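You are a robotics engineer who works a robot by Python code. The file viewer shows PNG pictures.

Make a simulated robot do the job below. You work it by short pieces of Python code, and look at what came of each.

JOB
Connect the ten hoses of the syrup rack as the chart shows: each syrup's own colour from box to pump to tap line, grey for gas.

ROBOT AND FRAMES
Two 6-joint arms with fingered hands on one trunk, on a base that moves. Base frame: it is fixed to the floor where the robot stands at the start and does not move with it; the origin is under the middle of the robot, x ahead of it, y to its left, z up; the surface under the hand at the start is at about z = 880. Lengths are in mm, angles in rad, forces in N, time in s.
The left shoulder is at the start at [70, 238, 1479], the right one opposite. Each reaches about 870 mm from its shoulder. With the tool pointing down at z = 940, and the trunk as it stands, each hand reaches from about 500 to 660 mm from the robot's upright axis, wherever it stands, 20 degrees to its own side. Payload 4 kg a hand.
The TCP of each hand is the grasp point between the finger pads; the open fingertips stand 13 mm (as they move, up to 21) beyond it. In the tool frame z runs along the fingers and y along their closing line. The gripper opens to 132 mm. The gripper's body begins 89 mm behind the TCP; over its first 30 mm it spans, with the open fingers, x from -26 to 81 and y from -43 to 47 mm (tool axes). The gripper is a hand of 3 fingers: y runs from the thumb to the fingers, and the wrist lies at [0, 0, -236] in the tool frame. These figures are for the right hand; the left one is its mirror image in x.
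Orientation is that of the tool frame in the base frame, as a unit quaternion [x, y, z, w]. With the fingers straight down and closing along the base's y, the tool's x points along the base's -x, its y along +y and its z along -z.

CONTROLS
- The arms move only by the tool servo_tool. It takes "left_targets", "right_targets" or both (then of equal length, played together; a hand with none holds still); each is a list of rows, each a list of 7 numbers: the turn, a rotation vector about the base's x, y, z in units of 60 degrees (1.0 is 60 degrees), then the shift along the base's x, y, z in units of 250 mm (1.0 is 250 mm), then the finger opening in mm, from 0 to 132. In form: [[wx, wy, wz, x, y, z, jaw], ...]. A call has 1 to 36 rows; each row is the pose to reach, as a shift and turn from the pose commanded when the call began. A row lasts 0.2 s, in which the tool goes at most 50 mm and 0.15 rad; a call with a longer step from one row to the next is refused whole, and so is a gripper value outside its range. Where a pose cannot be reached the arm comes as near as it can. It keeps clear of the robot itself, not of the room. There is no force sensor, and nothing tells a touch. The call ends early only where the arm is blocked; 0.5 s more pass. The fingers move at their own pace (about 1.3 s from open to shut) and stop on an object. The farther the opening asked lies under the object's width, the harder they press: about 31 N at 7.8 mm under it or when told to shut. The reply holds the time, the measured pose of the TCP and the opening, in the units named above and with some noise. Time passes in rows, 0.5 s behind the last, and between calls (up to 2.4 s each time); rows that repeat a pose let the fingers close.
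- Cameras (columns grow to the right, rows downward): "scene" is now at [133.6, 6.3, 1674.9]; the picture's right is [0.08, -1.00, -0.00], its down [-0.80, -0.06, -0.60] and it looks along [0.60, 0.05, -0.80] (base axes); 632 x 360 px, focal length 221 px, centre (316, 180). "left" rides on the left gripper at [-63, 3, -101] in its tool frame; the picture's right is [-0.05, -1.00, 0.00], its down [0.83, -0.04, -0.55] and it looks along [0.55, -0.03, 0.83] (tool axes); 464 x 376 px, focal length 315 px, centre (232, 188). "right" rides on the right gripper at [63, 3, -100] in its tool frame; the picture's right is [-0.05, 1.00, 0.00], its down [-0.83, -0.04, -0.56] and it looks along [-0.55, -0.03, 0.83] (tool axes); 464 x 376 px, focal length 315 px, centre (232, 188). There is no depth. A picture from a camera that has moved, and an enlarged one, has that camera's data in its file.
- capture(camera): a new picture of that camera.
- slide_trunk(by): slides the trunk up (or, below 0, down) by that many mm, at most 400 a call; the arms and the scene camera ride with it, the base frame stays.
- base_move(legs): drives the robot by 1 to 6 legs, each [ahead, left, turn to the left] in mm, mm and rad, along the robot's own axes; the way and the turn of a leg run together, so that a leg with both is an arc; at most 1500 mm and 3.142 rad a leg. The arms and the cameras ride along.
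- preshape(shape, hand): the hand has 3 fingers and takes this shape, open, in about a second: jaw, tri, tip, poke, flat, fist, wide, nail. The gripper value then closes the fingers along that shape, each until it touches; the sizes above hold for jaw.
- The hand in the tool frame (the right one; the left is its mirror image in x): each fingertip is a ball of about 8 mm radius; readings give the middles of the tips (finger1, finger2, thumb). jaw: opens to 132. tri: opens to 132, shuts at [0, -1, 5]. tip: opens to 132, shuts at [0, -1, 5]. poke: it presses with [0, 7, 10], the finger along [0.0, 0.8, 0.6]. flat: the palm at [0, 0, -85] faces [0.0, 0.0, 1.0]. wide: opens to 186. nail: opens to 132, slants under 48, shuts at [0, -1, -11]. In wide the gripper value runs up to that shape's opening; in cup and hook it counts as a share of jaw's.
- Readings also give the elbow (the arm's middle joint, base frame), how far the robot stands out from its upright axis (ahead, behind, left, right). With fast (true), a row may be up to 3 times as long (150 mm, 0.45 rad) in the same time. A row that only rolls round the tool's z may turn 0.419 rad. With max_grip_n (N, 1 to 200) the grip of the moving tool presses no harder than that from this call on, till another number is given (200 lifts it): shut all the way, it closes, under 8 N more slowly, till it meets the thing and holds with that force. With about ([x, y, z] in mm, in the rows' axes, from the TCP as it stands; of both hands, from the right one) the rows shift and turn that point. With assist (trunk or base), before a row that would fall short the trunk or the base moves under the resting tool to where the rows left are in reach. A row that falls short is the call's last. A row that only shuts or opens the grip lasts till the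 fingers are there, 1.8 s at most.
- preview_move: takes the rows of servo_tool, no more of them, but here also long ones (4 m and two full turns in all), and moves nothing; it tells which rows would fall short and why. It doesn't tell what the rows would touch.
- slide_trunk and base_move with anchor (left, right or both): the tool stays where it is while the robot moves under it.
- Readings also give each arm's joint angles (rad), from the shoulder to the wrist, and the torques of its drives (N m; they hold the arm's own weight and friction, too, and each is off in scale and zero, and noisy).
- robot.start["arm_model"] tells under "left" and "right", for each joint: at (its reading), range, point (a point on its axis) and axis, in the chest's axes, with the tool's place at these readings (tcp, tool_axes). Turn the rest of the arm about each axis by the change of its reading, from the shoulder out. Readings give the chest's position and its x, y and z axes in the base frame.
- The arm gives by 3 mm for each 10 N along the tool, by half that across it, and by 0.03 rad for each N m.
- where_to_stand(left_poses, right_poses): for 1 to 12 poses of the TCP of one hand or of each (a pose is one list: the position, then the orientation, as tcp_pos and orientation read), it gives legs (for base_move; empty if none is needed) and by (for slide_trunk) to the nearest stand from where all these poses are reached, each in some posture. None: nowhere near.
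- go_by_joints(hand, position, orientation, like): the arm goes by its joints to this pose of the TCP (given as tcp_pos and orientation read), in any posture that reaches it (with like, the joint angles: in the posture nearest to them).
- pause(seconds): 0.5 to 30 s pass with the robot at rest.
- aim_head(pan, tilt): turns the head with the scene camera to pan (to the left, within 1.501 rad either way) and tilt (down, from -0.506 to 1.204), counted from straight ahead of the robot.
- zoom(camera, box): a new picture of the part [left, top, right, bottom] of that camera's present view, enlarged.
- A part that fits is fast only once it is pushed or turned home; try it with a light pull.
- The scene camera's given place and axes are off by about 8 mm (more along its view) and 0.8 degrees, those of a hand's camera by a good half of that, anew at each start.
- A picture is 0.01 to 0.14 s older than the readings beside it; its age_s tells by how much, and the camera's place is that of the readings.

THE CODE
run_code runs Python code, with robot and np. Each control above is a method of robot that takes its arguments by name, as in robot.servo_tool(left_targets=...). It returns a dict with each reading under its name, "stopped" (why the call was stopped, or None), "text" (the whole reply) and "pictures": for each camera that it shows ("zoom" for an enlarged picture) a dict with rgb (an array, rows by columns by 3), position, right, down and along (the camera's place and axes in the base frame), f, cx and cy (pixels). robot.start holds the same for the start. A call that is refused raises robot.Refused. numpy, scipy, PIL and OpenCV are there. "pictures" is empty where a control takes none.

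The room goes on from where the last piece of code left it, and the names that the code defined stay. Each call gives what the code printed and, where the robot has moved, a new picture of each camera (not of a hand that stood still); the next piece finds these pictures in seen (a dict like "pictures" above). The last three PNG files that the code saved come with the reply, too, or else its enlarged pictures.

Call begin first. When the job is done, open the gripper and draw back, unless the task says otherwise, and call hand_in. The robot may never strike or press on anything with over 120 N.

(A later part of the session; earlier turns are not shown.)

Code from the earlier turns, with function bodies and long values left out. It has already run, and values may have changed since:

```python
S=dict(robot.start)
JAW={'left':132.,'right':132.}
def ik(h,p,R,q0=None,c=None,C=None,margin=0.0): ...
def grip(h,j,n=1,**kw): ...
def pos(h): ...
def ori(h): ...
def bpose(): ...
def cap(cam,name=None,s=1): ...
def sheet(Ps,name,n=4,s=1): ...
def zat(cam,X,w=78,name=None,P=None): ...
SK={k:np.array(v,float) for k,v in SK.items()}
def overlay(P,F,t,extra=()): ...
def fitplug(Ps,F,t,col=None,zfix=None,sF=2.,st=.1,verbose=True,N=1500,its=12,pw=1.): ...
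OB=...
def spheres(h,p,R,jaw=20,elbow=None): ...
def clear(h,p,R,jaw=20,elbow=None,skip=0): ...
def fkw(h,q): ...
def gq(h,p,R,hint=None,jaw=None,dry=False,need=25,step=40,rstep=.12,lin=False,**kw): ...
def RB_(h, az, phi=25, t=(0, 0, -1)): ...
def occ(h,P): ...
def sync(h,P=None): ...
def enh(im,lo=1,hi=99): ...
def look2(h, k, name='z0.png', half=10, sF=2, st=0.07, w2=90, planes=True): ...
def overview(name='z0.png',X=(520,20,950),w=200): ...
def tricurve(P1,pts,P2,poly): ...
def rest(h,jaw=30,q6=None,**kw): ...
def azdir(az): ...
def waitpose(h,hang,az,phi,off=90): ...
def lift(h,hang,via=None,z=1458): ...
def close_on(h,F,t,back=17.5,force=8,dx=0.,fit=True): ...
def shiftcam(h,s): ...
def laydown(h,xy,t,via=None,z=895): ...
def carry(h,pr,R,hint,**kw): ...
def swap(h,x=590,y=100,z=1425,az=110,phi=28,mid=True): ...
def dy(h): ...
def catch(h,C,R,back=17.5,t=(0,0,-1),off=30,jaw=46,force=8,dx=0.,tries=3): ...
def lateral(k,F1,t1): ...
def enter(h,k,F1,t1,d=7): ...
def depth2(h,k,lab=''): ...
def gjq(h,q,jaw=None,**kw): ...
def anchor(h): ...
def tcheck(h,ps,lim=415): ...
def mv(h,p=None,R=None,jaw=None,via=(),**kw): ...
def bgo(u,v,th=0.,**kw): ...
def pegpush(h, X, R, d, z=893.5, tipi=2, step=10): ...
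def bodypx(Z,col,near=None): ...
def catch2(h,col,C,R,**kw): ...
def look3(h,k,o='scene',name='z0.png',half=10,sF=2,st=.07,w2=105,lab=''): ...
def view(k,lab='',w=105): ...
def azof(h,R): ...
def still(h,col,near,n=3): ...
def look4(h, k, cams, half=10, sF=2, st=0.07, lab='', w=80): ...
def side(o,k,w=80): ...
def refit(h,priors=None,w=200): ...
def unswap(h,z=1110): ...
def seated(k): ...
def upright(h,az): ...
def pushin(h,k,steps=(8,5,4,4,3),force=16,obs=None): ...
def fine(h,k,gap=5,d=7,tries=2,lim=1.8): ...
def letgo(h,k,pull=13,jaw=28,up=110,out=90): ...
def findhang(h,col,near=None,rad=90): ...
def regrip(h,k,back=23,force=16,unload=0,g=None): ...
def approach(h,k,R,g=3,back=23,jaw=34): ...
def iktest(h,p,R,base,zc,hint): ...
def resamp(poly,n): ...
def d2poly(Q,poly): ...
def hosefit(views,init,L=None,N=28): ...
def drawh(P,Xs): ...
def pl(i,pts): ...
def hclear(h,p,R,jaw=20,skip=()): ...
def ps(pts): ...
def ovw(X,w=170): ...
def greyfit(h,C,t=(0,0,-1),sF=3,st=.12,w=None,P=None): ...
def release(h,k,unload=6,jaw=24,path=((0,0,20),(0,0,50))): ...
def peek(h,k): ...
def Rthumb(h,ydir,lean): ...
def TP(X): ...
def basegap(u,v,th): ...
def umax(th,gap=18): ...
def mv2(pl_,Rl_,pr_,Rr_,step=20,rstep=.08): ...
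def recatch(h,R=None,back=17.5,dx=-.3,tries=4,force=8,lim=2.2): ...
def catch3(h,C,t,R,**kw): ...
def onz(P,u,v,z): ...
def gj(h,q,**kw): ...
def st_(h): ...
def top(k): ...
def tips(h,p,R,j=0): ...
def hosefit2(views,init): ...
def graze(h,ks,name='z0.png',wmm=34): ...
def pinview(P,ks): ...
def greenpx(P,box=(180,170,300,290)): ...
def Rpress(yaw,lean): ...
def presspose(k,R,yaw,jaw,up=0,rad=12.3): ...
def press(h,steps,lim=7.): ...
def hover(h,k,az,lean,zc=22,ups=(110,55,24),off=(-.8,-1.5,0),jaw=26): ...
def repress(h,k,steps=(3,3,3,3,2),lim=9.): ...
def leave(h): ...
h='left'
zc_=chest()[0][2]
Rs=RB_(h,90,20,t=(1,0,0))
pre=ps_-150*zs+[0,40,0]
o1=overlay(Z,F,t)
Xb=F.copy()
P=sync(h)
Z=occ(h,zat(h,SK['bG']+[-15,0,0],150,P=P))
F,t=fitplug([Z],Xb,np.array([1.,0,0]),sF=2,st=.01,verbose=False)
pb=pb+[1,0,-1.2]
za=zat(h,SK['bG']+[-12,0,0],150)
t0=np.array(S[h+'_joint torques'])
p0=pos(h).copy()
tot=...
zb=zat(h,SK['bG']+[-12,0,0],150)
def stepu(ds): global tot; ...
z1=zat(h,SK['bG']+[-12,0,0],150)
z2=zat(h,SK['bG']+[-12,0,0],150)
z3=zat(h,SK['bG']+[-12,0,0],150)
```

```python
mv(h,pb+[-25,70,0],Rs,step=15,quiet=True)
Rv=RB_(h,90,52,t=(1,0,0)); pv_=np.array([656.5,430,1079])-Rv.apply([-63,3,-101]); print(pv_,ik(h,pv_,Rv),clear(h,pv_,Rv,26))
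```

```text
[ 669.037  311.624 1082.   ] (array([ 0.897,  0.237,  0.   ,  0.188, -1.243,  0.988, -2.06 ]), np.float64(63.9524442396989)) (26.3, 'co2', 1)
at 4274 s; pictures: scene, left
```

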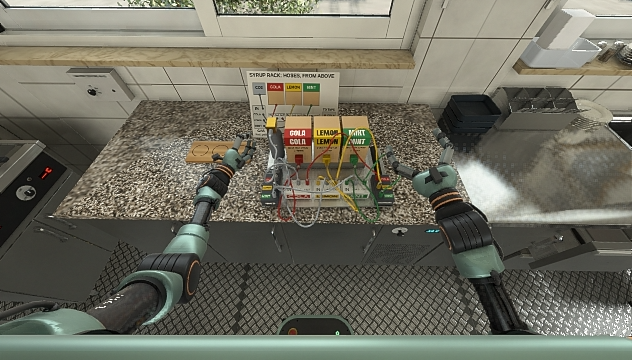

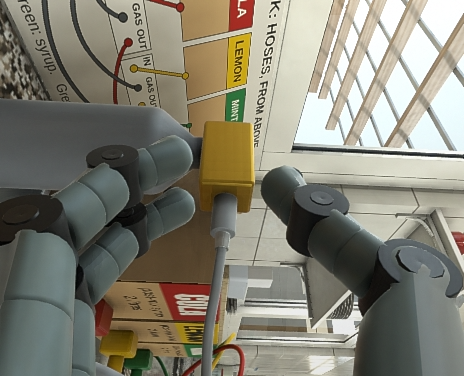

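```python
for az,ln in [(60,35),(65,35)]:
    Rg=RB_(h,az,ln); pg=SK['gIN']+[0,0,21]-Rg.apply([0,2.5,4.5])
    print(az,ln,clear(h,pg,Rg,24),hclear(h,pg,Rg,24))
    for b_ in [(0,100,0),(30,100,0),(60,100,0),(30,160,0),(0,200,-.2),(0,300,-.4),(-30,450,-1.05),(0,480,-1.1),(0,520,-1.2)]:
        print('   ',b_,basegap(*b_)[0],iktest(h,pg,Rg,b_,zc_,np.array([.7,.1,0,1,.3,-1.4,2.5 if b_[2]>-.8 else -2.8])))
for b_ in [(0,100,0),(30,100,0),(30,160,0)]:
    print(b_,iktest(h,pv_,Rv,b_,zc_,np.array([.5,.2,0,.8,-1.2,.9,-2])))
```

```text
60 35 (2.6, 'p_gIN', 0) {'co2': (11, 1, [567, 226, 965]), 'gC': (7, 3, [527, 226, 965])}
    (0, 100, 0) 135 (array([ 0.95,  0.01,  0.  ,  0.19,  0.52, -1.46,  2.47]), np.float64(9.7), array([ 351.,  340., 1312.]))
    (30, 100, 0) 105 (array([ 0.75,  0.01,  0.  ,  0.56,  0.53, -1.64,  2.55]), np.float64(0.0), array([ 342.,  341., 1259.]))
    (60, 100, 0) 75 (array([ 0.57,  0.02,  0.  ,  0.87,  0.54, -1.75,  2.62]), np.float64(0.0), array([ 330.,  341., 1219.]))
    (30, 160, 0) 105 (array([ 0.77, -0.08,  0.  ,  0.52,  0.48, -1.58,  2.62]), np.float64(0.0), array([ 345.,  369., 1264.]))
    (0, 200, -0.2) 113 (array([ 0.67,  0.06,  0.  ,  0.69,  0.61, -1.6 ,  2.72]), np.float64(0.0), array([ 339.,  390., 1242.]))
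    (0, 300, -0.4) 85 (array([ 0.54,  0.1 ,  0.  ,  0.9 ,  0.69, -1.57,  2.92]), np.float64(0.0), array([ 346.,  445., 1215.]))
    (-30, 450, -1.05) 107 (array([ 0.11,  0.67,  0.  ,  1.19,  1.29, -1.25, -3.  ]), np.float64(1.3), array([ 413.,  554., 1228.]))
    (0, 480, -1.1) 82 (array([ 0.04,  0.68,  0.  ,  1.3 ,  1.29, -1.2 , -2.9 ]), np.float64(0.0), array([ 440.,  579., 1224.]))
    (0, 520, -1.2) 94 (array([-0.  ,  0.74,  0.  ,  1.28,  1.36, -1.12, -2.86]), np.float64(0.0), array([ 458.,  589., 1236.]))
65 35 (2.3, 'p_gIN', 0) {'co2': (11, 1, [567, 226, 965]), 'gC': (5, 3, [527, 226, 965])}
    (0, 100, 0) 135 (array([ 0.95,  0.02,  0.  ,  0.19,  0.56, -1.44,  2.53]), np.float64(3.8), array([ 349.,  343., 1310.]))
    (30, 100, 0) 105 (array([ 0.67,  0.03,  0.  ,  0.69,  0.56, -1.65,  2.65]), np.float64(0.0), array([ 325.,  344., 1242.]))
    (60, 100, 0) 75 (array([ 0.52,  0.03,  0.  ,  0.94,  0.57, -1.73,  2.71]), np.float64(0.0), array([ 317.,  345., 1210.]))
    (30, 160, 0) 105 (array([ 0.68, -0.08,  0.  ,  0.67,  0.5 , -1.6 ,  2.71]), np.float64(0.0), array([ 327.,  371., 1244.]))
    (0, 200, -0.2) 113 (array([ 0.61,  0.06,  0.  ,  0.8 ,  0.64, -1.59,  2.82]), np.float64(0.0), array([ 325.,  396., 1228.]))
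    (0, 300, -0.4) 85 (array([ 0.49,  0.11,  0.  ,  0.98,  0.71, -1.55,  3.  ]), np.float64(1.5), array([ 335.,  452., 1207.]))
    (-30, 450, -1.05) 107 (array([ 0.07,  0.69,  0.  ,  1.24,  1.3 , -1.19, -2.91]), np.float64(0.0), array([ 410.,  566., 1228.]))
    (0, 480, -1.1) 82 (array([-0.01,  0.69,  0.  ,  1.36,  1.28, -1.13, -2.8 ]), np.float64(0.0), array([ 437.,  591., 1225.]))
    (0, 520, -1.2) 94 (array([-0.05,  0.75,  0.  ,  1.34,  1.35, -1.05, -2.75]), np.float64(0.0), array([ 456.,  601., 1237.]))
(0, 100, 0) (array([ 0.5 ,  0.28,  0.  ,  0.69, -1.15,  1.16, -1.95]), np.float64(0.0), array([ 246.,  425., 1218.]))
(30, 100, 0) (array([ 0.35,  0.31,  0.  ,  0.91, -1.13,  1.12, -1.88]), np.float64(0.0), array([ 235.,  433., 1197.]))
(30, 160, 0) (array([ 0.31,  0.2 ,  0.  ,  1.02, -1.23,  1.03, -1.84]), np.float64(0.0), array([ 225.,  460., 1183.]))
at 4274 s; pictures: none, as the robot has not moved
```

```python
mv(h,pre+[-10,30,60],Rs,step=30,quiet=True)
mv(h,pre+[-60,40,120],Rs,step=30,quiet=True)
b0=np.array(bpose()); d_=np.array([45-b0[0],110-b0[1],0])
for hh in ('left','right'):
    for f_ in (.5,1):
        pp=pos(hh)+d_*f_
        print(hh,pp.round(),clear(hh,pp,ori(hh),JAW[hh]),hclear(hh,pp,ori(hh),JAW[hh]))
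print(S['right_elbow'] if 'right_elbow' in S else [k for k in S if 'elbow' in k])
```

```text
left [ 521.  394. 1202.] (188.9, 'co2', 1) {}
left [ 611.  415. 1202.] (158.0, 'co2', 1) {}
right [ 486. -161. 1274.] (197.6, 'boxes', 0) {}
right [ 577. -141. 1274.] (153.6, 'boxes', 2) {}
[-84.8, -323.9, 1193.9]
at 4277 s; pictures: scene, left
```

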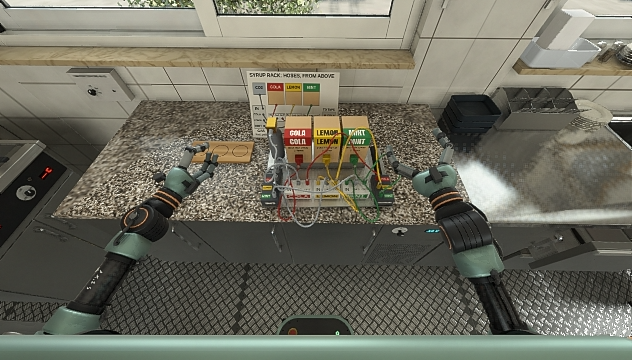

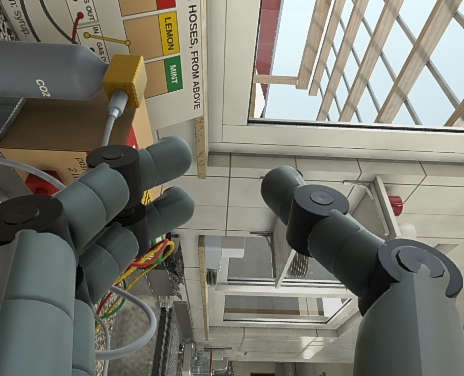

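```python
bgo(45,110)
pv_=np.array([656.5,455,1079])-Rv.apply([-63,3,-101])
gq(h,pv_+[-20,30,30],Rv,lin=True,jaw=80)
mv(h,pv_,Rv,step=15)
graze(h,['bG'],'z0.png')
```

```text
base [ 51.146 103.809  -0.002] 
left [ 646.79   364.717 1112.7  ] q [ 0.173  0.459  0.     1.176 -1.009  1.089 -1.782] gap 78.6
left [ 668.363  336.591 1081.4  ] q [ 0.274  0.356  0.     0.997 -1.082  1.121 -1.864] gap 78.6
camera [ 660.623  458.46  1078.735]
at 4282 s; pictures: scene, right, left, z0.png
```

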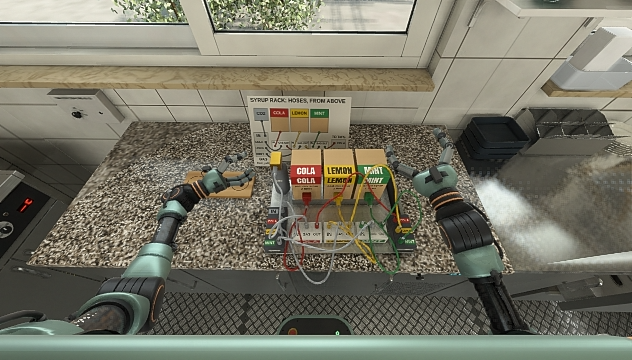

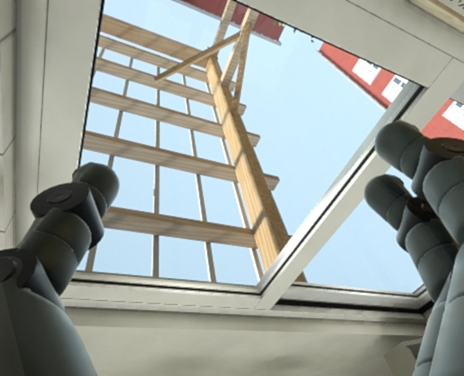

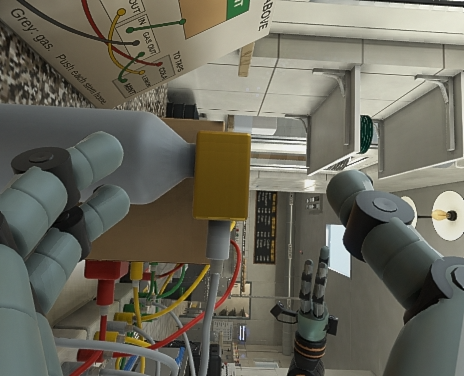

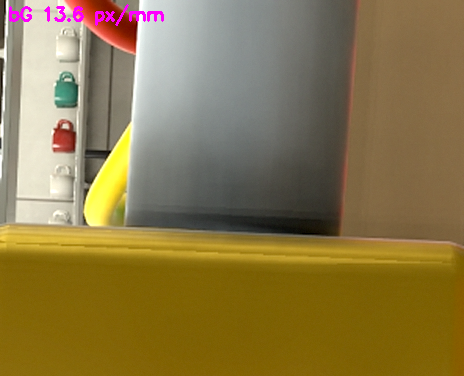

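```python
mv(h,pv_+[-4,0,0],Rv,step=15)
graze(h,['bG'],'z0.png')
mv(h,pv_+[-60,70,120],Rv,step=30)
Rg=RB_(h,62,35); zg=Rg.apply([0,0,1]); pg=SK['gIN']+[0,0,21]-Rg.apply([0,2.5,4.5])
print(zg,pg)
for d in (0,20,40,70,110,160,220):
    pp=pg-d*zg
    print(d,pp.round(),ik(h,pp,Rg,q0=np.array([.7,.1,0,1,.3,-1.4,2.5])),clear(h,pp,Rg,26),hclear(h,pp,Rg,26))
for d in ([0,40,24],[0,80,40],[0,120,80],[-30,140,160]):
    pp=pg+d
    print(d,pp.round(),ik(h,pp,Rg,q0=np.array([.7,.1,0,1,.3,-1.4,2.5])),clear(h,pp,Rg,26),hclear(h,pp,Rg,26))
```

```text
left [ 665.42   337.791 1083.7  ] q [ 0.258  0.363  0.     1.028 -1.089  1.108 -1.852] gap 78.6
camera [ 657.972  458.466 1080.852]
left [ 608.873  407.932 1200.4  ] q [-0.012  0.75   0.     1.522 -0.785  0.937 -1.632] gap 78.6
[-0.269 -0.506 -0.819] [570.519 227.205 953.486]
0 [571. 227. 953.] (array([ 0.609,  0.006,  0.   ,  0.796,  0.54 , -1.703,  2.643]), np.float64(4.879546177541957e-13)) (3.2, 'p_gIN', 0) {'co2': (11, 1, [567, 226, 965]), 'gC': (6, 3, [527, 226, 965])}
20 [576. 237. 970.] (array([ 0.617,  0.024,  0.   ,  0.835,  0.555, -1.75 ,  2.657]), np.float64(1.7103076747094534e-13)) (6.8, 'f_gIN', 1) {'co2': (8, 1, [567, 225, 969]), 'gC': (17, 1, [527, 226, 965])}
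40 [581. 247. 986.] (array([ 0.63 ,  0.043,  0.   ,  0.867,  0.572, -1.794,  2.67 ]), np.float64(2.9245518402574843e-13)) (4.7, 'co2', 10) {'co2': (16, 1, [567, 221, 985])}
70 [ 589.  263. 1011.] (array([ 0.655,  0.072,  0.   ,  0.9  ,  0.597, -1.853,  2.687]), np.float64(4.566521675939442e-13)) (-3.4, 'co2', 10) {}
110 [ 600.  283. 1044.] (array([ 0.7  ,  0.11 ,  0.   ,  0.923,  0.631, -1.924,  2.704]), np.float64(5.87486071593718e-11)) (0.3, 'co2', 10) {}
160 [ 614.  308. 1085.] (array([ 0.772,  0.158,  0.   ,  0.918,  0.668, -1.999,  2.717]), np.float64(4.3801238239062715e-09)) (28.3, 'co2', 9) {}
220 [ 630.  339. 1134.] (array([ 0.965,  0.205,  0.   ,  0.68 ,  0.663, -2.007,  2.643]), np.float64(14.735281716114564)) (62.0, 'co2', 8) {}
[0, 40, 24] [571. 267. 977.] (array([ 0.589,  0.08 ,  0.   ,  0.903,  0.597, -1.802,  2.649]), np.float64(1.9211255534084925e-13)) (15.4, 'co2', 10) {}
[0, 80, 40] [571. 307. 993.] (array([ 0.592,  0.157,  0.   ,  0.936,  0.654, -1.859,  2.631]), np.float64(8.047918022498447e-14)) (34.2, 'co2', 10) {}
[0, 120, 80] [ 571.  347. 1033.] (array([ 0.601,  0.244,  0.   ,  1.027,  0.734, -1.967,  2.658]), np.float64(6.014769444362606e-10)) (69.7, 'co2', 10) {}
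[-30, 140, 160] [ 541.  367. 1113.] (array([ 0.42 ,  0.431,  0.   ,  1.474,  1.083, -2.007,  2.916]), np.float64(29.052952040722918)) (111.6, 'co2', 10) {}
at 4285 s; pictures: scene, left, z0.png
```

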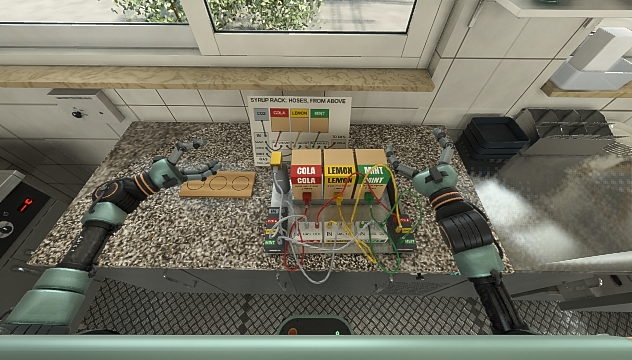

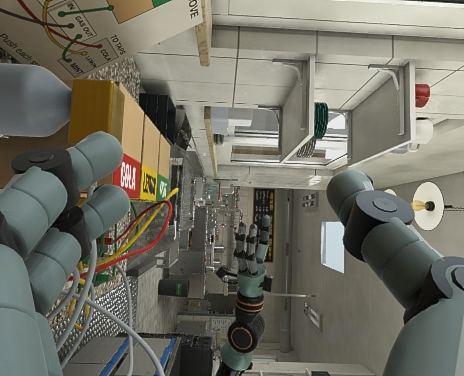

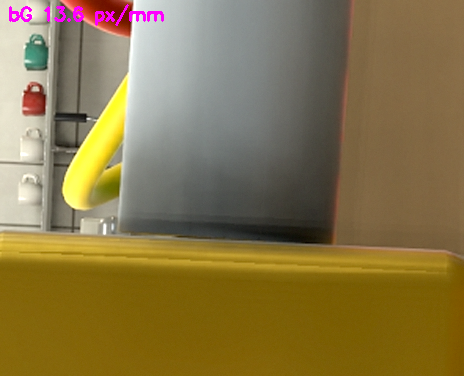

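```python
def allclear(h,p,R,jaw,lim=30):
    q,e=ik(h,p,R,q0=np.array([.7,.1,0,1,.3,-1.4,2.5])); el=fkw(h,q)[2]
    C,r=spheres(h,np.array(p,float),R,jaw,el); out={}
    for n,b in OB.items():
        b=np.array(b,float); d=np.linalg.norm(np.maximum(np.maximum(b[0::2]-C,C-b[1::2]),0),axis=1)-r
        if d.min()<lim: out[n]=(round(float(d.min())),int(d.argmin()))
    return round(e,1),out
print(OB['co2'],[k for k in OB])
for az,ln in [(62,35),(68,35),(68,40)]:
    Rg=RB_(h,az,ln); pg=SK['gIN']+[0,0,21]-Rg.apply([0,2.5,4.5])
    print(az,ln)
    for d in ([0,0,0],[2,8,8],[5,18,14],[5,40,24],[0,80,40],[0,120,70]):
        print('  ',d,allclear(h,pg+d,Rg,26),hclear(h,pg+d,Rg,26))
```

```text
[657, 720, 209, 266, 880, 1097] ['counter', 'sink', 'tray', 'gas', 'pumps', 'tap', 'pipe', 'boxes', 'spouts', 'co2', 'chart', 'board', 'wall', 'sill', 'shelf', 'trays', 'door', 'p_Cin', 'f_Cin', 'p_Lin', 'f_Lin', 'p_Min', 'f_Min', 'p_Cout', 'f_Cout', 'p_tC', 'f_tC', 'p_gIN', 'f_gIN', 'p_Cgas', 'f_Cgas', 'p_gC', 'f_gC', 'p_Lgas', 'f_Lgas', 'p_gL', 'f_gL', 'p_Lout', 'f_Lout', 'p_tL', 'f_tL', 'p_Mgas', 'f_Mgas', 'p_gM', 'f_gM', 'p_Mout', 'f_Mout', 'p_tM', 'f_tM']
62 35
   [0, 0, 0] (np.float64(0.0), {'gas': (6, 0), 'boxes': (25, 10), 'co2': (13, 14), 'p_gIN': (3, 0), 'f_gIN': (7, 0), 'p_gC': (5, 1), 'f_gC': (4, 3)}) {'co2': (11, 1, [567, 226, 965]), 'gC': (6, 3, [527, 226, 965])}
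   [2, 8, 8] (np.float64(0.0), {'gas': (14, 0), 'co2': (13, 10), 'p_gIN': (7, 1), 'f_gIN': (8, 1), 'p_gC': (9, 1), 'f_gC': (10, 1)}) {'co2': (9, 1, [567, 226, 965]), 'gC': (12, 1, [527, 226, 965])}
   [5, 18, 14] (np.float64(0.0), {'gas': (20, 0), 'co2': (10, 10), 'p_gIN': (13, 1), 'f_gIN': (11, 1), 'p_gC': (18, 1), 'f_gC': (17, 1)}) {'co2': (13, 1, [567, 226, 965]), 'gC': (20, 1, [527, 226, 965])}
   [5, 40, 24] (np.float64(0.0), {'gas': (30, 0), 'co2': (10, 10), 'p_gIN': (27, 8), 'f_gIN': (26, 8)}) {}
   [0, 80, 40] (np.float64(0.0), {}) {}
   [0, 120, 70] (np.float64(0.0), {}) {}
68 35
   [0, 0, 0] (np.float64(0.0), {'gas': (6, 0), 'co2': (16, 10), 'p_gIN': (3, 0), 'f_gIN': (7, 0), 'p_gC': (5, 1), 'f_gC': (1, 3)}) {'co2': (11, 1, [567, 226, 965]), 'gC': (3, 3, [527, 226, 965])}
   [2, 8, 8] (np.float64(0.0), {'gas': (14, 0), 'co2': (14, 10), 'p_gIN': (7, 1), 'f_gIN': (7, 1), 'p_gC': (9, 1), 'f_gC': (10, 1)}) {'co2': (8, 1, [567, 226, 965]), 'gC': (11, 1, [527, 226, 965])}
   [5, 18, 14] (np.float64(0.0), {'gas': (20, 0), 'co2': (11, 10), 'p_gIN': (12, 1), 'f_gIN': (9, 1), 'p_gC': (17, 1), 'f_gC': (16, 1)}) {'co2': (12, 1, [567, 226, 965]), 'gC': (18, 1, [527, 226, 965])}
   [5, 40, 24] (np.float64(0.0), {'gas': (30, 0), 'co2': (11, 10), 'p_gIN': (29, 8), 'f_gIN': (29, 8)}) {}
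   [0, 80, 40] (np.float64(0.0), {}) {}
   [0, 120, 70] (np.float64(0.0), {}) {}
68 40
   [0, 0, 0] (np.float64(0.0), {'gas': (5, 0), 'co2': (14, 10), 'p_gIN': (3, 0), 'f_gIN': (7, 0), 'p_gC': (5, 1), 'f_gC': (2, 3)}) {'co2': (11, 1, [567, 226, 965]), 'gC': (4, 3, [527, 226, 965])}
   [2, 8, 8] (np.float64(0.0), {'gas': (13, 0), 'co2': (12, 10), 'p_gIN': (8, 1), 'f_gIN': (7, 1), 'p_gC': (10, 1), 'f_gC': (10, 1)}) {'co2': (8, 1, [567, 226, 965]), 'gC': (11, 1, [527, 226, 965])}
   [5, 18, 14] (np.float64(0.0), {'gas': (19, 0), 'co2': (9, 10), 'p_gIN': (13, 1), 'f_gIN': (10, 1), 'p_gC': (18, 1), 'f_gC': (17, 1)}) {'co2': (12, 1, [567, 226, 965]), 'gC': (19, 1, [527, 226, 965])}
   [5, 40, 24] (np.float64(0.0), {'gas': (29, 0), 'co2': (10, 10), 'p_gIN': (29, 8), 'f_gIN': (29, 8)}) {}
   [0, 80, 40] (np.float64(0.0), {}) {}
   [0, 120, 70] (np.float64(0.0), {}) {}
at 4285 s; pictures: none, as the robot has not moved
```

```python
Rg=RB_(h,63,35); pg=SK['gIN']+[0,0,21]-Rg.apply([0,2.5,4.5])
qa=[0.1,.65,0,1.7,0,-.6,-1.2]; pa,Ra,_=fkw(h,np.array(qa)); print(pa)
gq(h,pa,Ra,hint=qa,jaw=26,dry=True)
qb=[0.2,.6,0,1.6,0.3,-1.0,2.2]; print(fkw(h,np.array(qb))[0], fkw(h,np.array(qb))[1].apply([0,0,1]))
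print(ik(h,pg+[0,160,90],RB_(h,63,42),q0=np.array([.6,.25,0,1,.7,-1.9,2.6])))
```

```text
[ 708.125  595.697 1199.506]
left q1 [ 0.1   0.65  0.    1.7  -0.   -0.6  -1.2 ] rows 18 clear (144.9, 'chart', 0) hands 478.9 min [ 626.498  417.618 1199.506] max [ 719.799  595.697 1265.784]
[ 683.512  592.735 1110.184] [ 0.711  0.237 -0.662]
(array([ 0.701,  0.334,  0.   ,  0.796,  0.845, -1.98 ,  2.556]), np.float64(2.8118558247133123e-13))
at 4285 s; pictures: none, as the robot has not moved
```

```python
qa=[-0.1,.55,0,2.0,0,-.6,-1.2]; pa,Ra,_=fkw(h,np.array(qa)); print(pa)
gq(h,pa,Ra,hint=qa,jaw=26)
qb=[0.1,.5,0,1.8,0.3,-1.0,2.2]; pb2,Rb2,_=fkw(h,np.array(qb)); print(pb2)
gq(h,pb2,Rb2,hint=qb,jaw=26)
R1=RB_(h,63,42)
gq(h,pg+[0,160,90],R1,hint=[.7,.33,0,.8,.85,-1.98,2.55],dry=True)
```

```text
[ 657.659  477.752 1200.22 ]
left [ 658.874  473.814 1199.1  ] q [-0.106  0.538  0.     2.014 -0.023 -0.614 -1.194] gap 25.1
[ 671.233  499.841 1117.076]
left [ 670.295  502.223 1118.5  ] q [ 0.093  0.518  0.     1.808  0.311 -1.002  2.208] gap 25.1
left q1 [ 0.692  0.337  0.     0.814  0.853 -1.986  2.563] rows 17 clear (99.7, 'board', 0) hands 487.9 min [ 570.499  387.265 1004.106] max [ 669.148  511.586 1099.679]
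at 4297 s; pictures: scene, left
```

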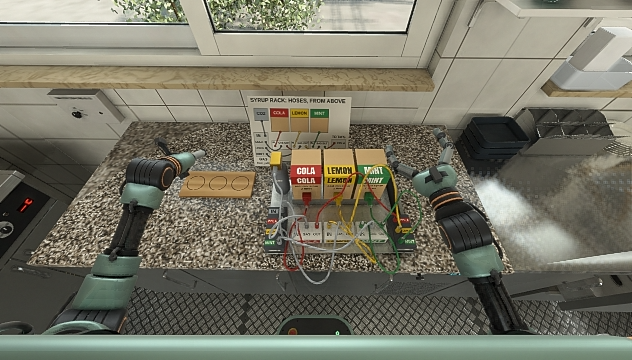

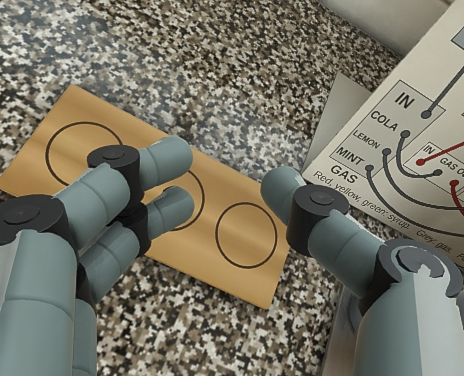

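```python
gq(h,pg+[0,150,80],R1,hint=[.7,.33,0,.8,.85,-1.95,2.55]); a=cap(h)['rgb']
mv(h,pg+[0,70,36],Rg,step=15)
P=sync(h); Z=occ(h,zat(h,SK['gIN']+[0,0,18],150,P=P))
F,t=fitplug([Z],SK['gIN']+[0,0,.6],np.array([0,0,-1.]),sF=3,st=.01,verbose=False); print(F-SK['gIN'],round(fitplug.score,1))
sheet([a,P['rgb'],overlay(Z,F,t)],'z0.png',3)
ZS=zat('scene',SK['gIN']+[20,30,70],150); sheet([enh(ZS['rgb'])],'z1.png',1)
```

```text
left [ 570.474  377.627 1032.7  ] q [ 0.674  0.321  0.     0.82   0.845 -1.962  2.567] gap 25.1
left [570.716 298.107 990.4  ] q [ 0.571  0.147  0.     0.969  0.66  -1.855  2.662] gap 25.1
[-1.535 -0.032  1.014] 21.8
at 4304 s; pictures: scene, left, z0.png, z1.png
```

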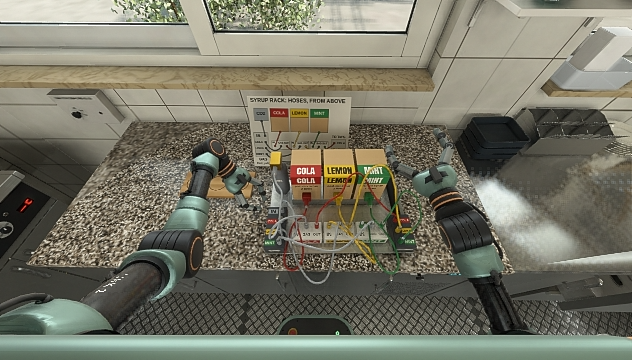

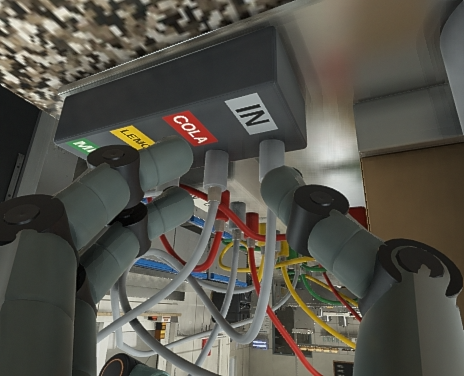

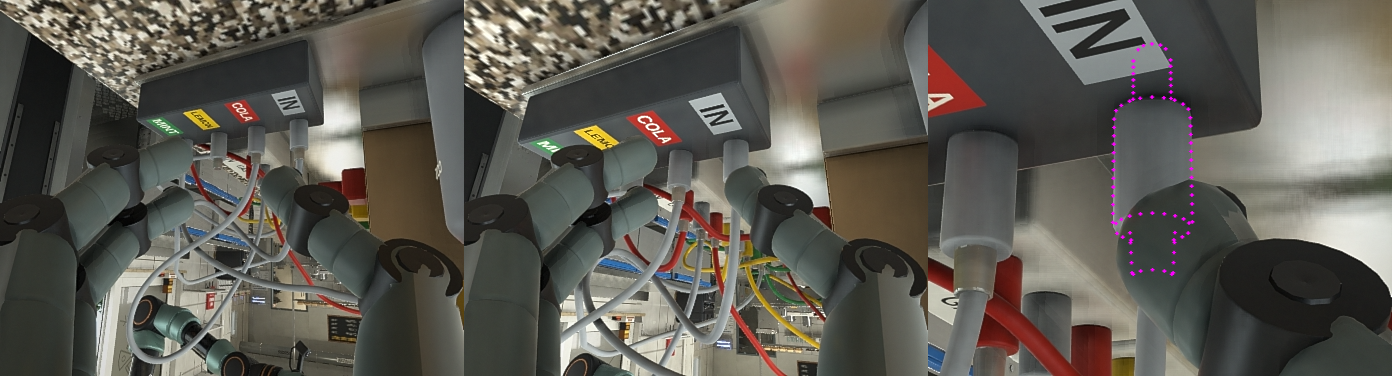

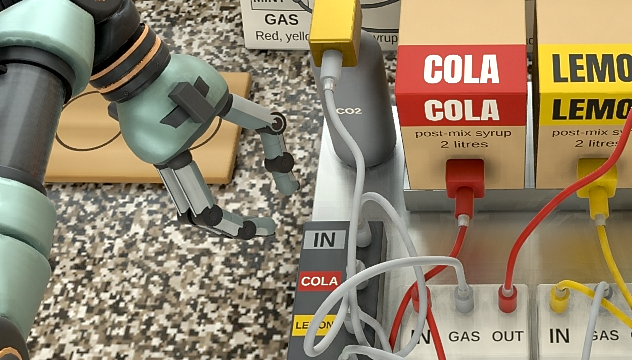

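```python
mv(h,pg+[5,40,24],Rg,step=10,quiet=True); a=cap(h)['rgb']
mv(h,pg+[6,18,14],Rg,step=8)
P=sync(h); Z=occ(h,zat(h,SK['gIN']+[0,0,18],150,P=P))
F,t=fitplug([Z],F,np.array([0,0,-1.]),sF=2,st=.01,verbose=False); print(F-SK['gIN'],round(fitplug.score,1))
sheet([a,P['rgb'],overlay(Z,F,t)],'z0.png',3)
ZS=zat('scene',SK['gIN']+[20,30,70],130); sheet([enh(ZS['rgb'])],'z1.png',1)
```

```text
left [575.475 245.106 966.7  ] q [ 0.592  0.042  0.     0.878  0.567 -1.758  2.67 ] gap 25.1
[-1.523  0.116  1.14 ] 26.8
at 4306 s; pictures: scene, left, z0.png, z1.png
```

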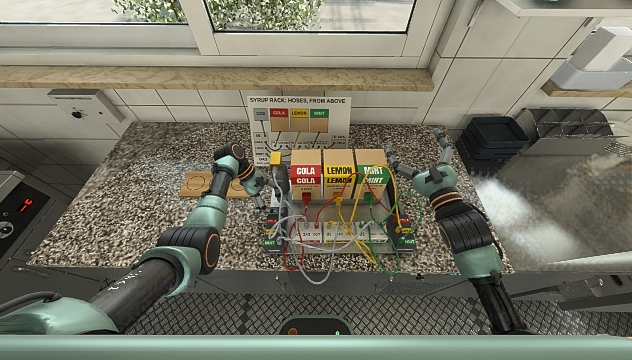

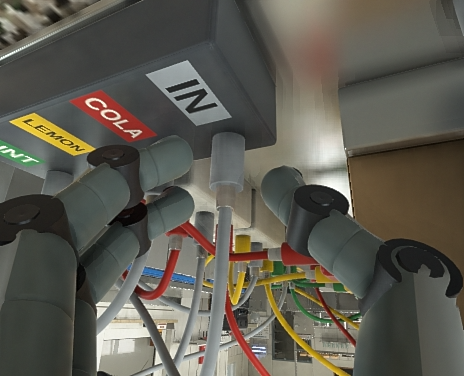

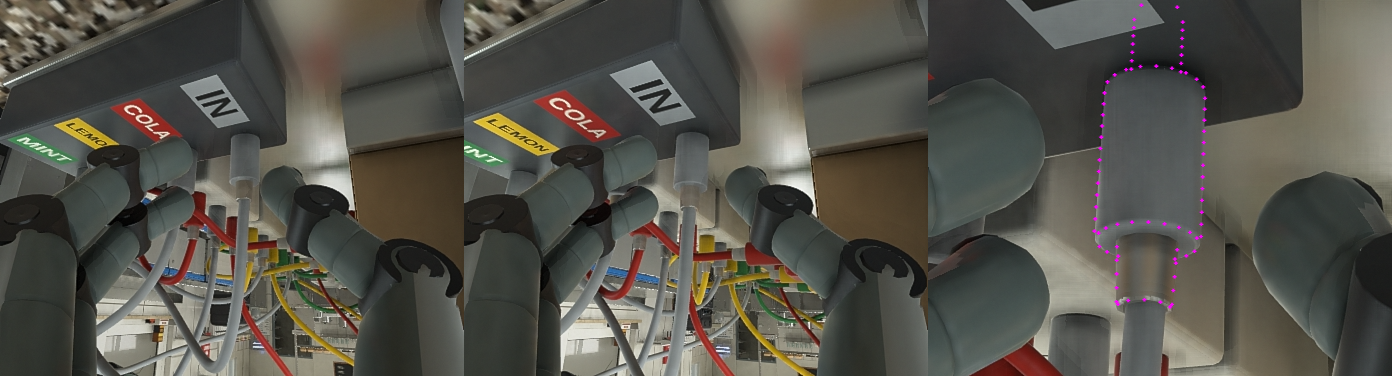

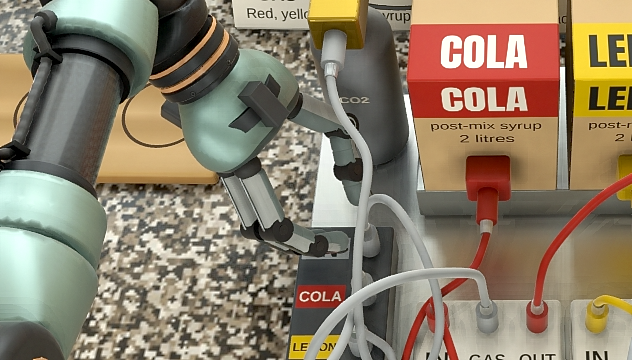

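```python
Xg=np.array([F[0],F[1],SK['gIN'][2]]); pg=Xg+[0,0,21]-Rg.apply([0,2.5,4.5])
mv(h,pg+[2,7,7],Rg,step=6,quiet=True)
mv(h,pg,Rg,step=4)
print('tips rel plug',(pos(h)+ori(h).apply(S[h+'_fingertips'])-Xg).round(1).tolist())
P=sync(h); Z=occ(h,zat(h,SK['gIN']+[0,0,18],150,P=P))
F,t=fitplug([Z],F,np.array([0,0,-1.]),sF=2,st=.01,verbose=False); print(F-SK['gIN'],round(fitplug.score,1))
sheet([P['rgb'],overlay(Z,F,t)],'z0.png',2)
ZS=zat('scene',SK['gIN']+[20,30,70],130); sheet([enh(ZS['rgb'])],'z1.png',1)
```

```text
left [568.655 227.892 954.3  ] q [ 0.567  0.012  0.     0.871  0.555 -1.723  2.67 ] gap 25.1
tips rel plug [[-12.7, 17.8, 14.5], [-21.9, -0.6, 27.5], [21.2, -9.7, 22.2]]
[-0.751 -0.701  1.232] 27.4
at 4308 s; pictures: scene, left, z0.png, z1.png
```

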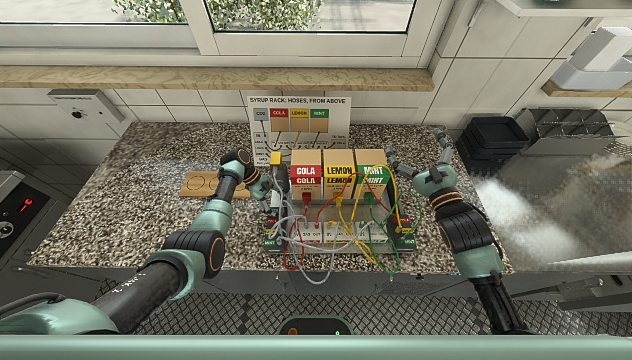

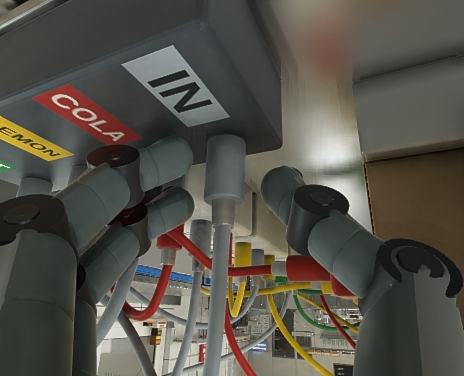

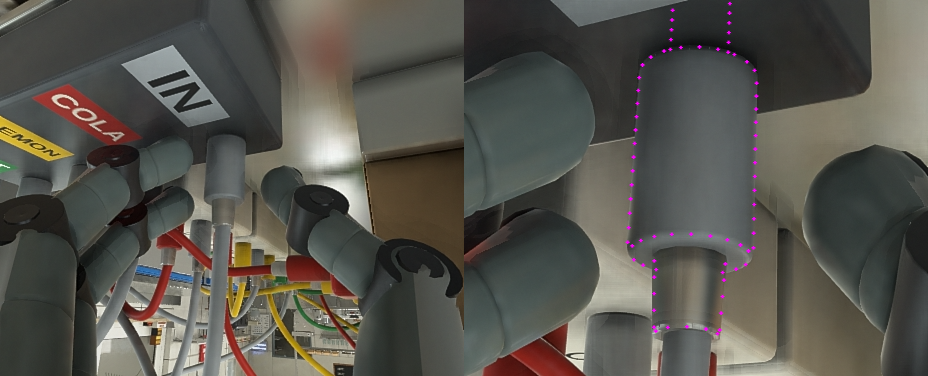

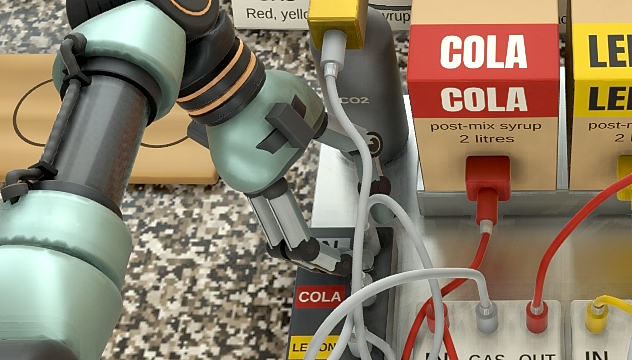

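```python
grip(h,0,4,max_grip_n=14); print(S[h+'_finger_gap'],S[h+'_fingertips'],dy(h))
z1=zat(h,SK['gIN']+[0,0,14],150)
t0=np.array(S[h+'_joint torques']); p0=pos(h).copy(); tot=0
if abs(dy(h))<6:
    tot=-press(h,(3,3,3,2,2),lim=8.)
z2=zat(h,SK['gIN']+[0,0,14],150)
sheet([enh(z1['rgb']),enh(z2['rgb'])],'z0.png',2)
```

```text
5.9 [[-11.7, 11.5, 4.5], [12.1, 10.9, 6.3], [0.0, -12.1, 4.7]] 0.5999999999999996
cmd 3 moved [-0.7 -0.6 -2.2] dtau [-2.5  0.4 -1.8] [0.0, -12.1, 4.7]
cmd 6 moved [-0.4 -1.  -2.1] dtau [-4.1  0.2 -2.6] [0.0, -12.1, 4.7]
cmd 9 moved [-0.2 -1.2 -2.6] dtau [-7.2  1.9 -3.4] [0.0, -12.1, 4.7]
cmd 11 moved [ 0.2 -0.2 -3.9] dtau [-8.1  1.5 -3.8] [0.0, -12.1, 4.7]
at 4313 s; pictures: scene, left, z0.png
```

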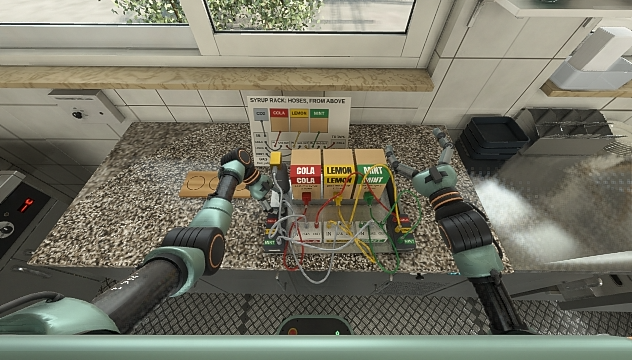

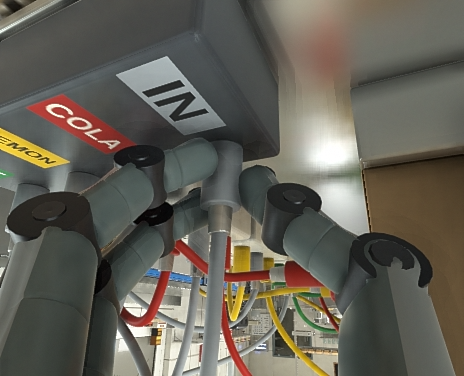

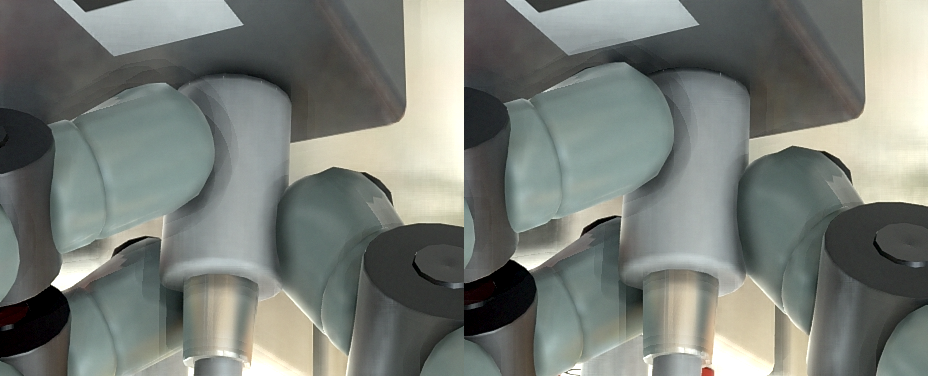

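```python
mv(h,pos(h)+[0,0,5],step=3,quiet=True); grip(h,25,2,max_grip_n=10)
ims=[]
for d in ([2,7,7],[6,18,14],[5,40,24],[0,70,36]):
    mv(h,pg+d,Rg,step=8,quiet=True); ims.append(cap(h)['rgb'])
sheet(ims,'z0.png',4)
# grazing pose candidates
for az,ln in [(63,55),(70,55),(75,57),(80,57)]:
    R_=RB_(h,az,ln); cam=np.array([567+np.cos(np.radians(az))*220,226+np.sin(np.radians(az))*220,931]); p_=cam-R_.apply([-63,3,-101])
    print(az,ln,p_.round(),ik(h,p_,R_),allclear(h,p_,R_,80,60))
```

```text
63 55 [616. 315. 925.] (array([ 0.858,  0.202,  0.   ,  0.188,  0.828, -1.529,  2.318]), np.float64(58.19415379888892)) (np.float64(58.2), {'counter': (24, 0), 'tray': (30, 8), 'gas': (41, 1), 'co2': (16, 8), 'board': (18, 17)})
70 55 [604. 320. 925.] (array([ 0.828,  0.228,  0.   ,  0.188,  0.91 , -1.516,  2.361]), np.float64(43.42157835255425)) (np.float64(43.4), {'counter': (24, 0), 'tray': (34, 8), 'gas': (40, 1), 'co2': (28, 8), 'board': (18, 17)})
75 57 [596. 323. 929.] (array([ 0.804,  0.251,  0.   ,  0.188,  0.994, -1.525,  2.385]), np.float64(34.73622600820008)) (np.float64(34.7), {'counter': (28, 0), 'tray': (41, 8), 'gas': (39, 1), 'co2': (36, 8), 'board': (24, 17)})
80 57 [587. 325. 929.] (array([ 0.779,  0.267,  0.   ,  0.188,  1.055, -1.514,  2.408]), np.float64(23.375122390165476)) (np.float64(23.4), {'counter': (28, 0), 'tray': (45, 8), 'gas': (37, 1), 'co2': (45, 8), 'board': (36, 17)})
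at 4319 s; pictures: scene, left, z0.png
```

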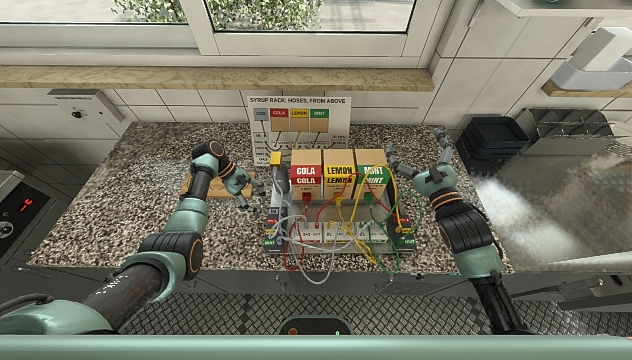

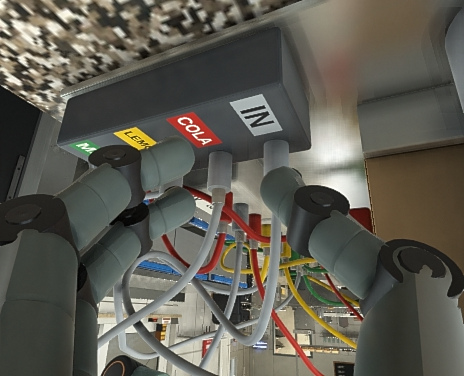

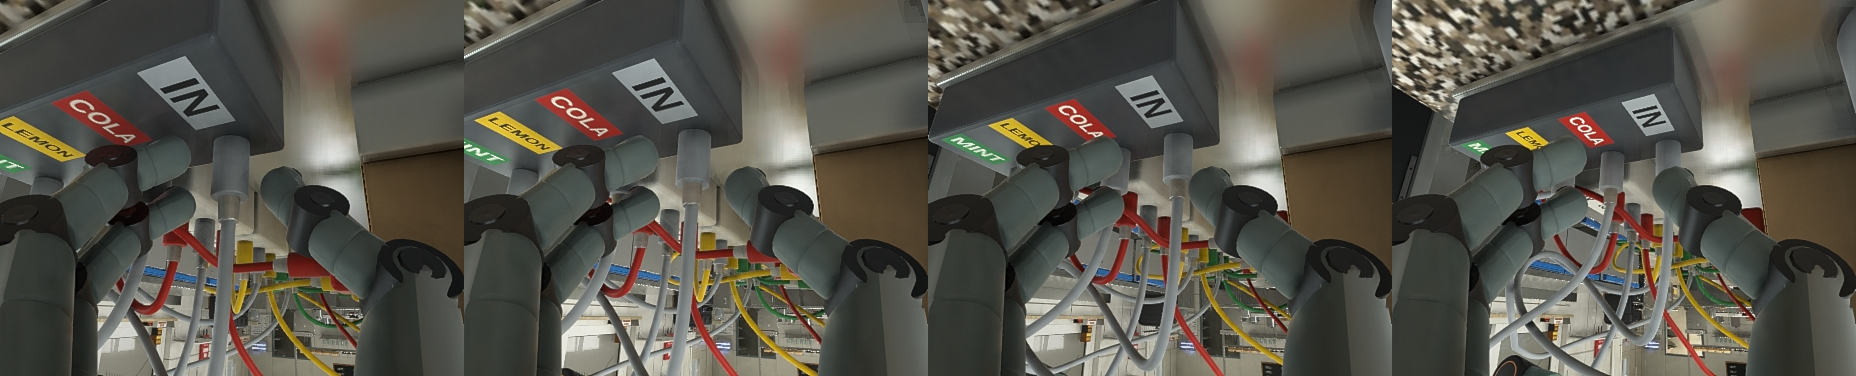

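```python
for az,ln in [(90,55),(100,55),(105,55)]:
    R_=RB_(h,az,ln); cam=np.array([540+np.cos(np.radians(az))*225,226+np.sin(np.radians(az))*225,931]); p_=cam-R_.apply([-63,3,-101])
    print(az,ln,p_.round(),ik(h,p_,R_),allclear(h,p_,R_,110,60))
```

```text
90 55 [543. 332. 925.] (array([ 0.433,  0.32 ,  0.   ,  0.693,  1.229, -1.541,  2.663]), np.float64(2.1324419699938908e-13)) (np.float64(0.0), {'counter': (24, 0), 'tray': (52, 0), 'gas': (35, 1), 'board': (54, 9)})
100 55 [525. 331. 925.] (array([ 0.189,  0.36 ,  0.   ,  1.03 ,  1.354, -1.402,  2.871]), np.float64(1.9324826308327758e-13)) (np.float64(0.0), {'counter': (24, 0), 'tray': (42, 0), 'gas': (23, 1)})
105 55 [515. 329. 925.] (array([ 0.087,  0.374,  0.   ,  1.156,  1.392, -1.313,  2.953]), np.float64(3.1244799169276405e-13)) (np.float64(0.0), {'counter': (24, 0), 'tray': (36, 0), 'gas': (17, 1)})
at 4319 s; pictures: none, as the robot has not moved
```

```python
R_=RB_(h,92,55); cam=np.array([530,456,930.]); p_=cam-R_.apply([-63,3,-101]); print(p_)
mv(h,pg+[-15,110,45],Rg,step=15,quiet=True)
gq(h,p_+[0,5,50],R_,lin=True,jaw=110)
mv(h,p_,R_,step=10)
graze(h,['gIN','gC','gL','gM'],'z0.png')
```

```text
[537.147 337.307 923.675]
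left [538.01  342.786 974.7  ] q [ 0.283  0.394  0.     1.066  1.323 -1.592  2.896] gap 109.9
left [536.17  336.604 922.7  ] q [ 0.36   0.34   0.     0.798  1.269 -1.524  2.716] gap 109.9
camera [530.071 457.854 924.23 ]
at 4324 s; pictures: scene, left, z0.png
```

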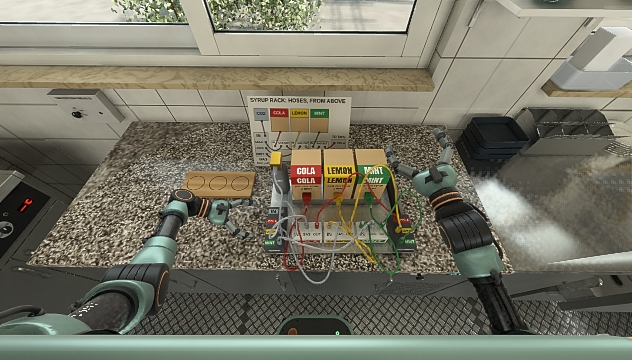

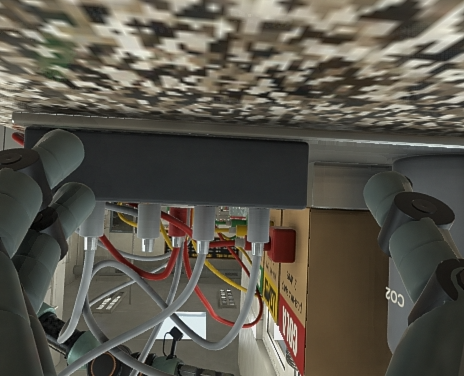

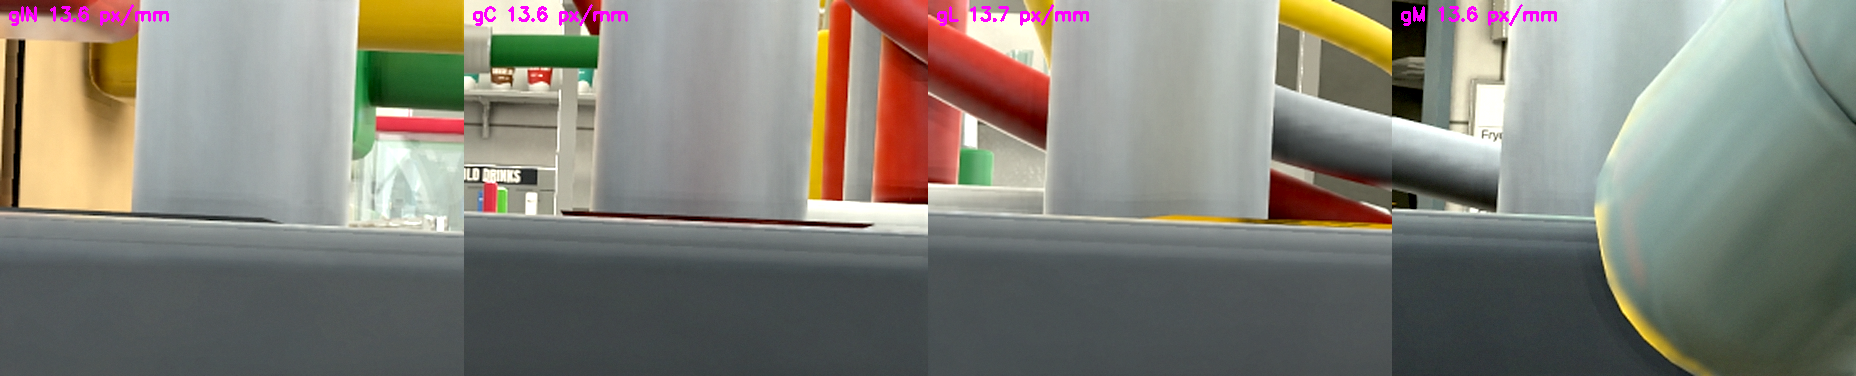

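```python
mv(h,p_+[-8,0,5.5],R_,step=10)
graze(h,['gIN','gC','gL','gM'],'z0.png')
mv(h,p_+[-8,0,9],R_,step=10)
graze(h,['gIN','gC','gL','gM'],'z1.png')
```

```text
left [530.876 337.689 929.5  ] q [ 0.318  0.353  0.     0.871  1.29  -1.532  2.749] gap 109.9
camera [523.618 459.042 929.801]
left [528.624 336.34  931.5  ] q [ 0.3    0.356  0.     0.913  1.288 -1.534  2.773] gap 109.9
camera [522.414 458.367 933.747]
at 4325 s; pictures: scene, left, z0.png, z1.png
```

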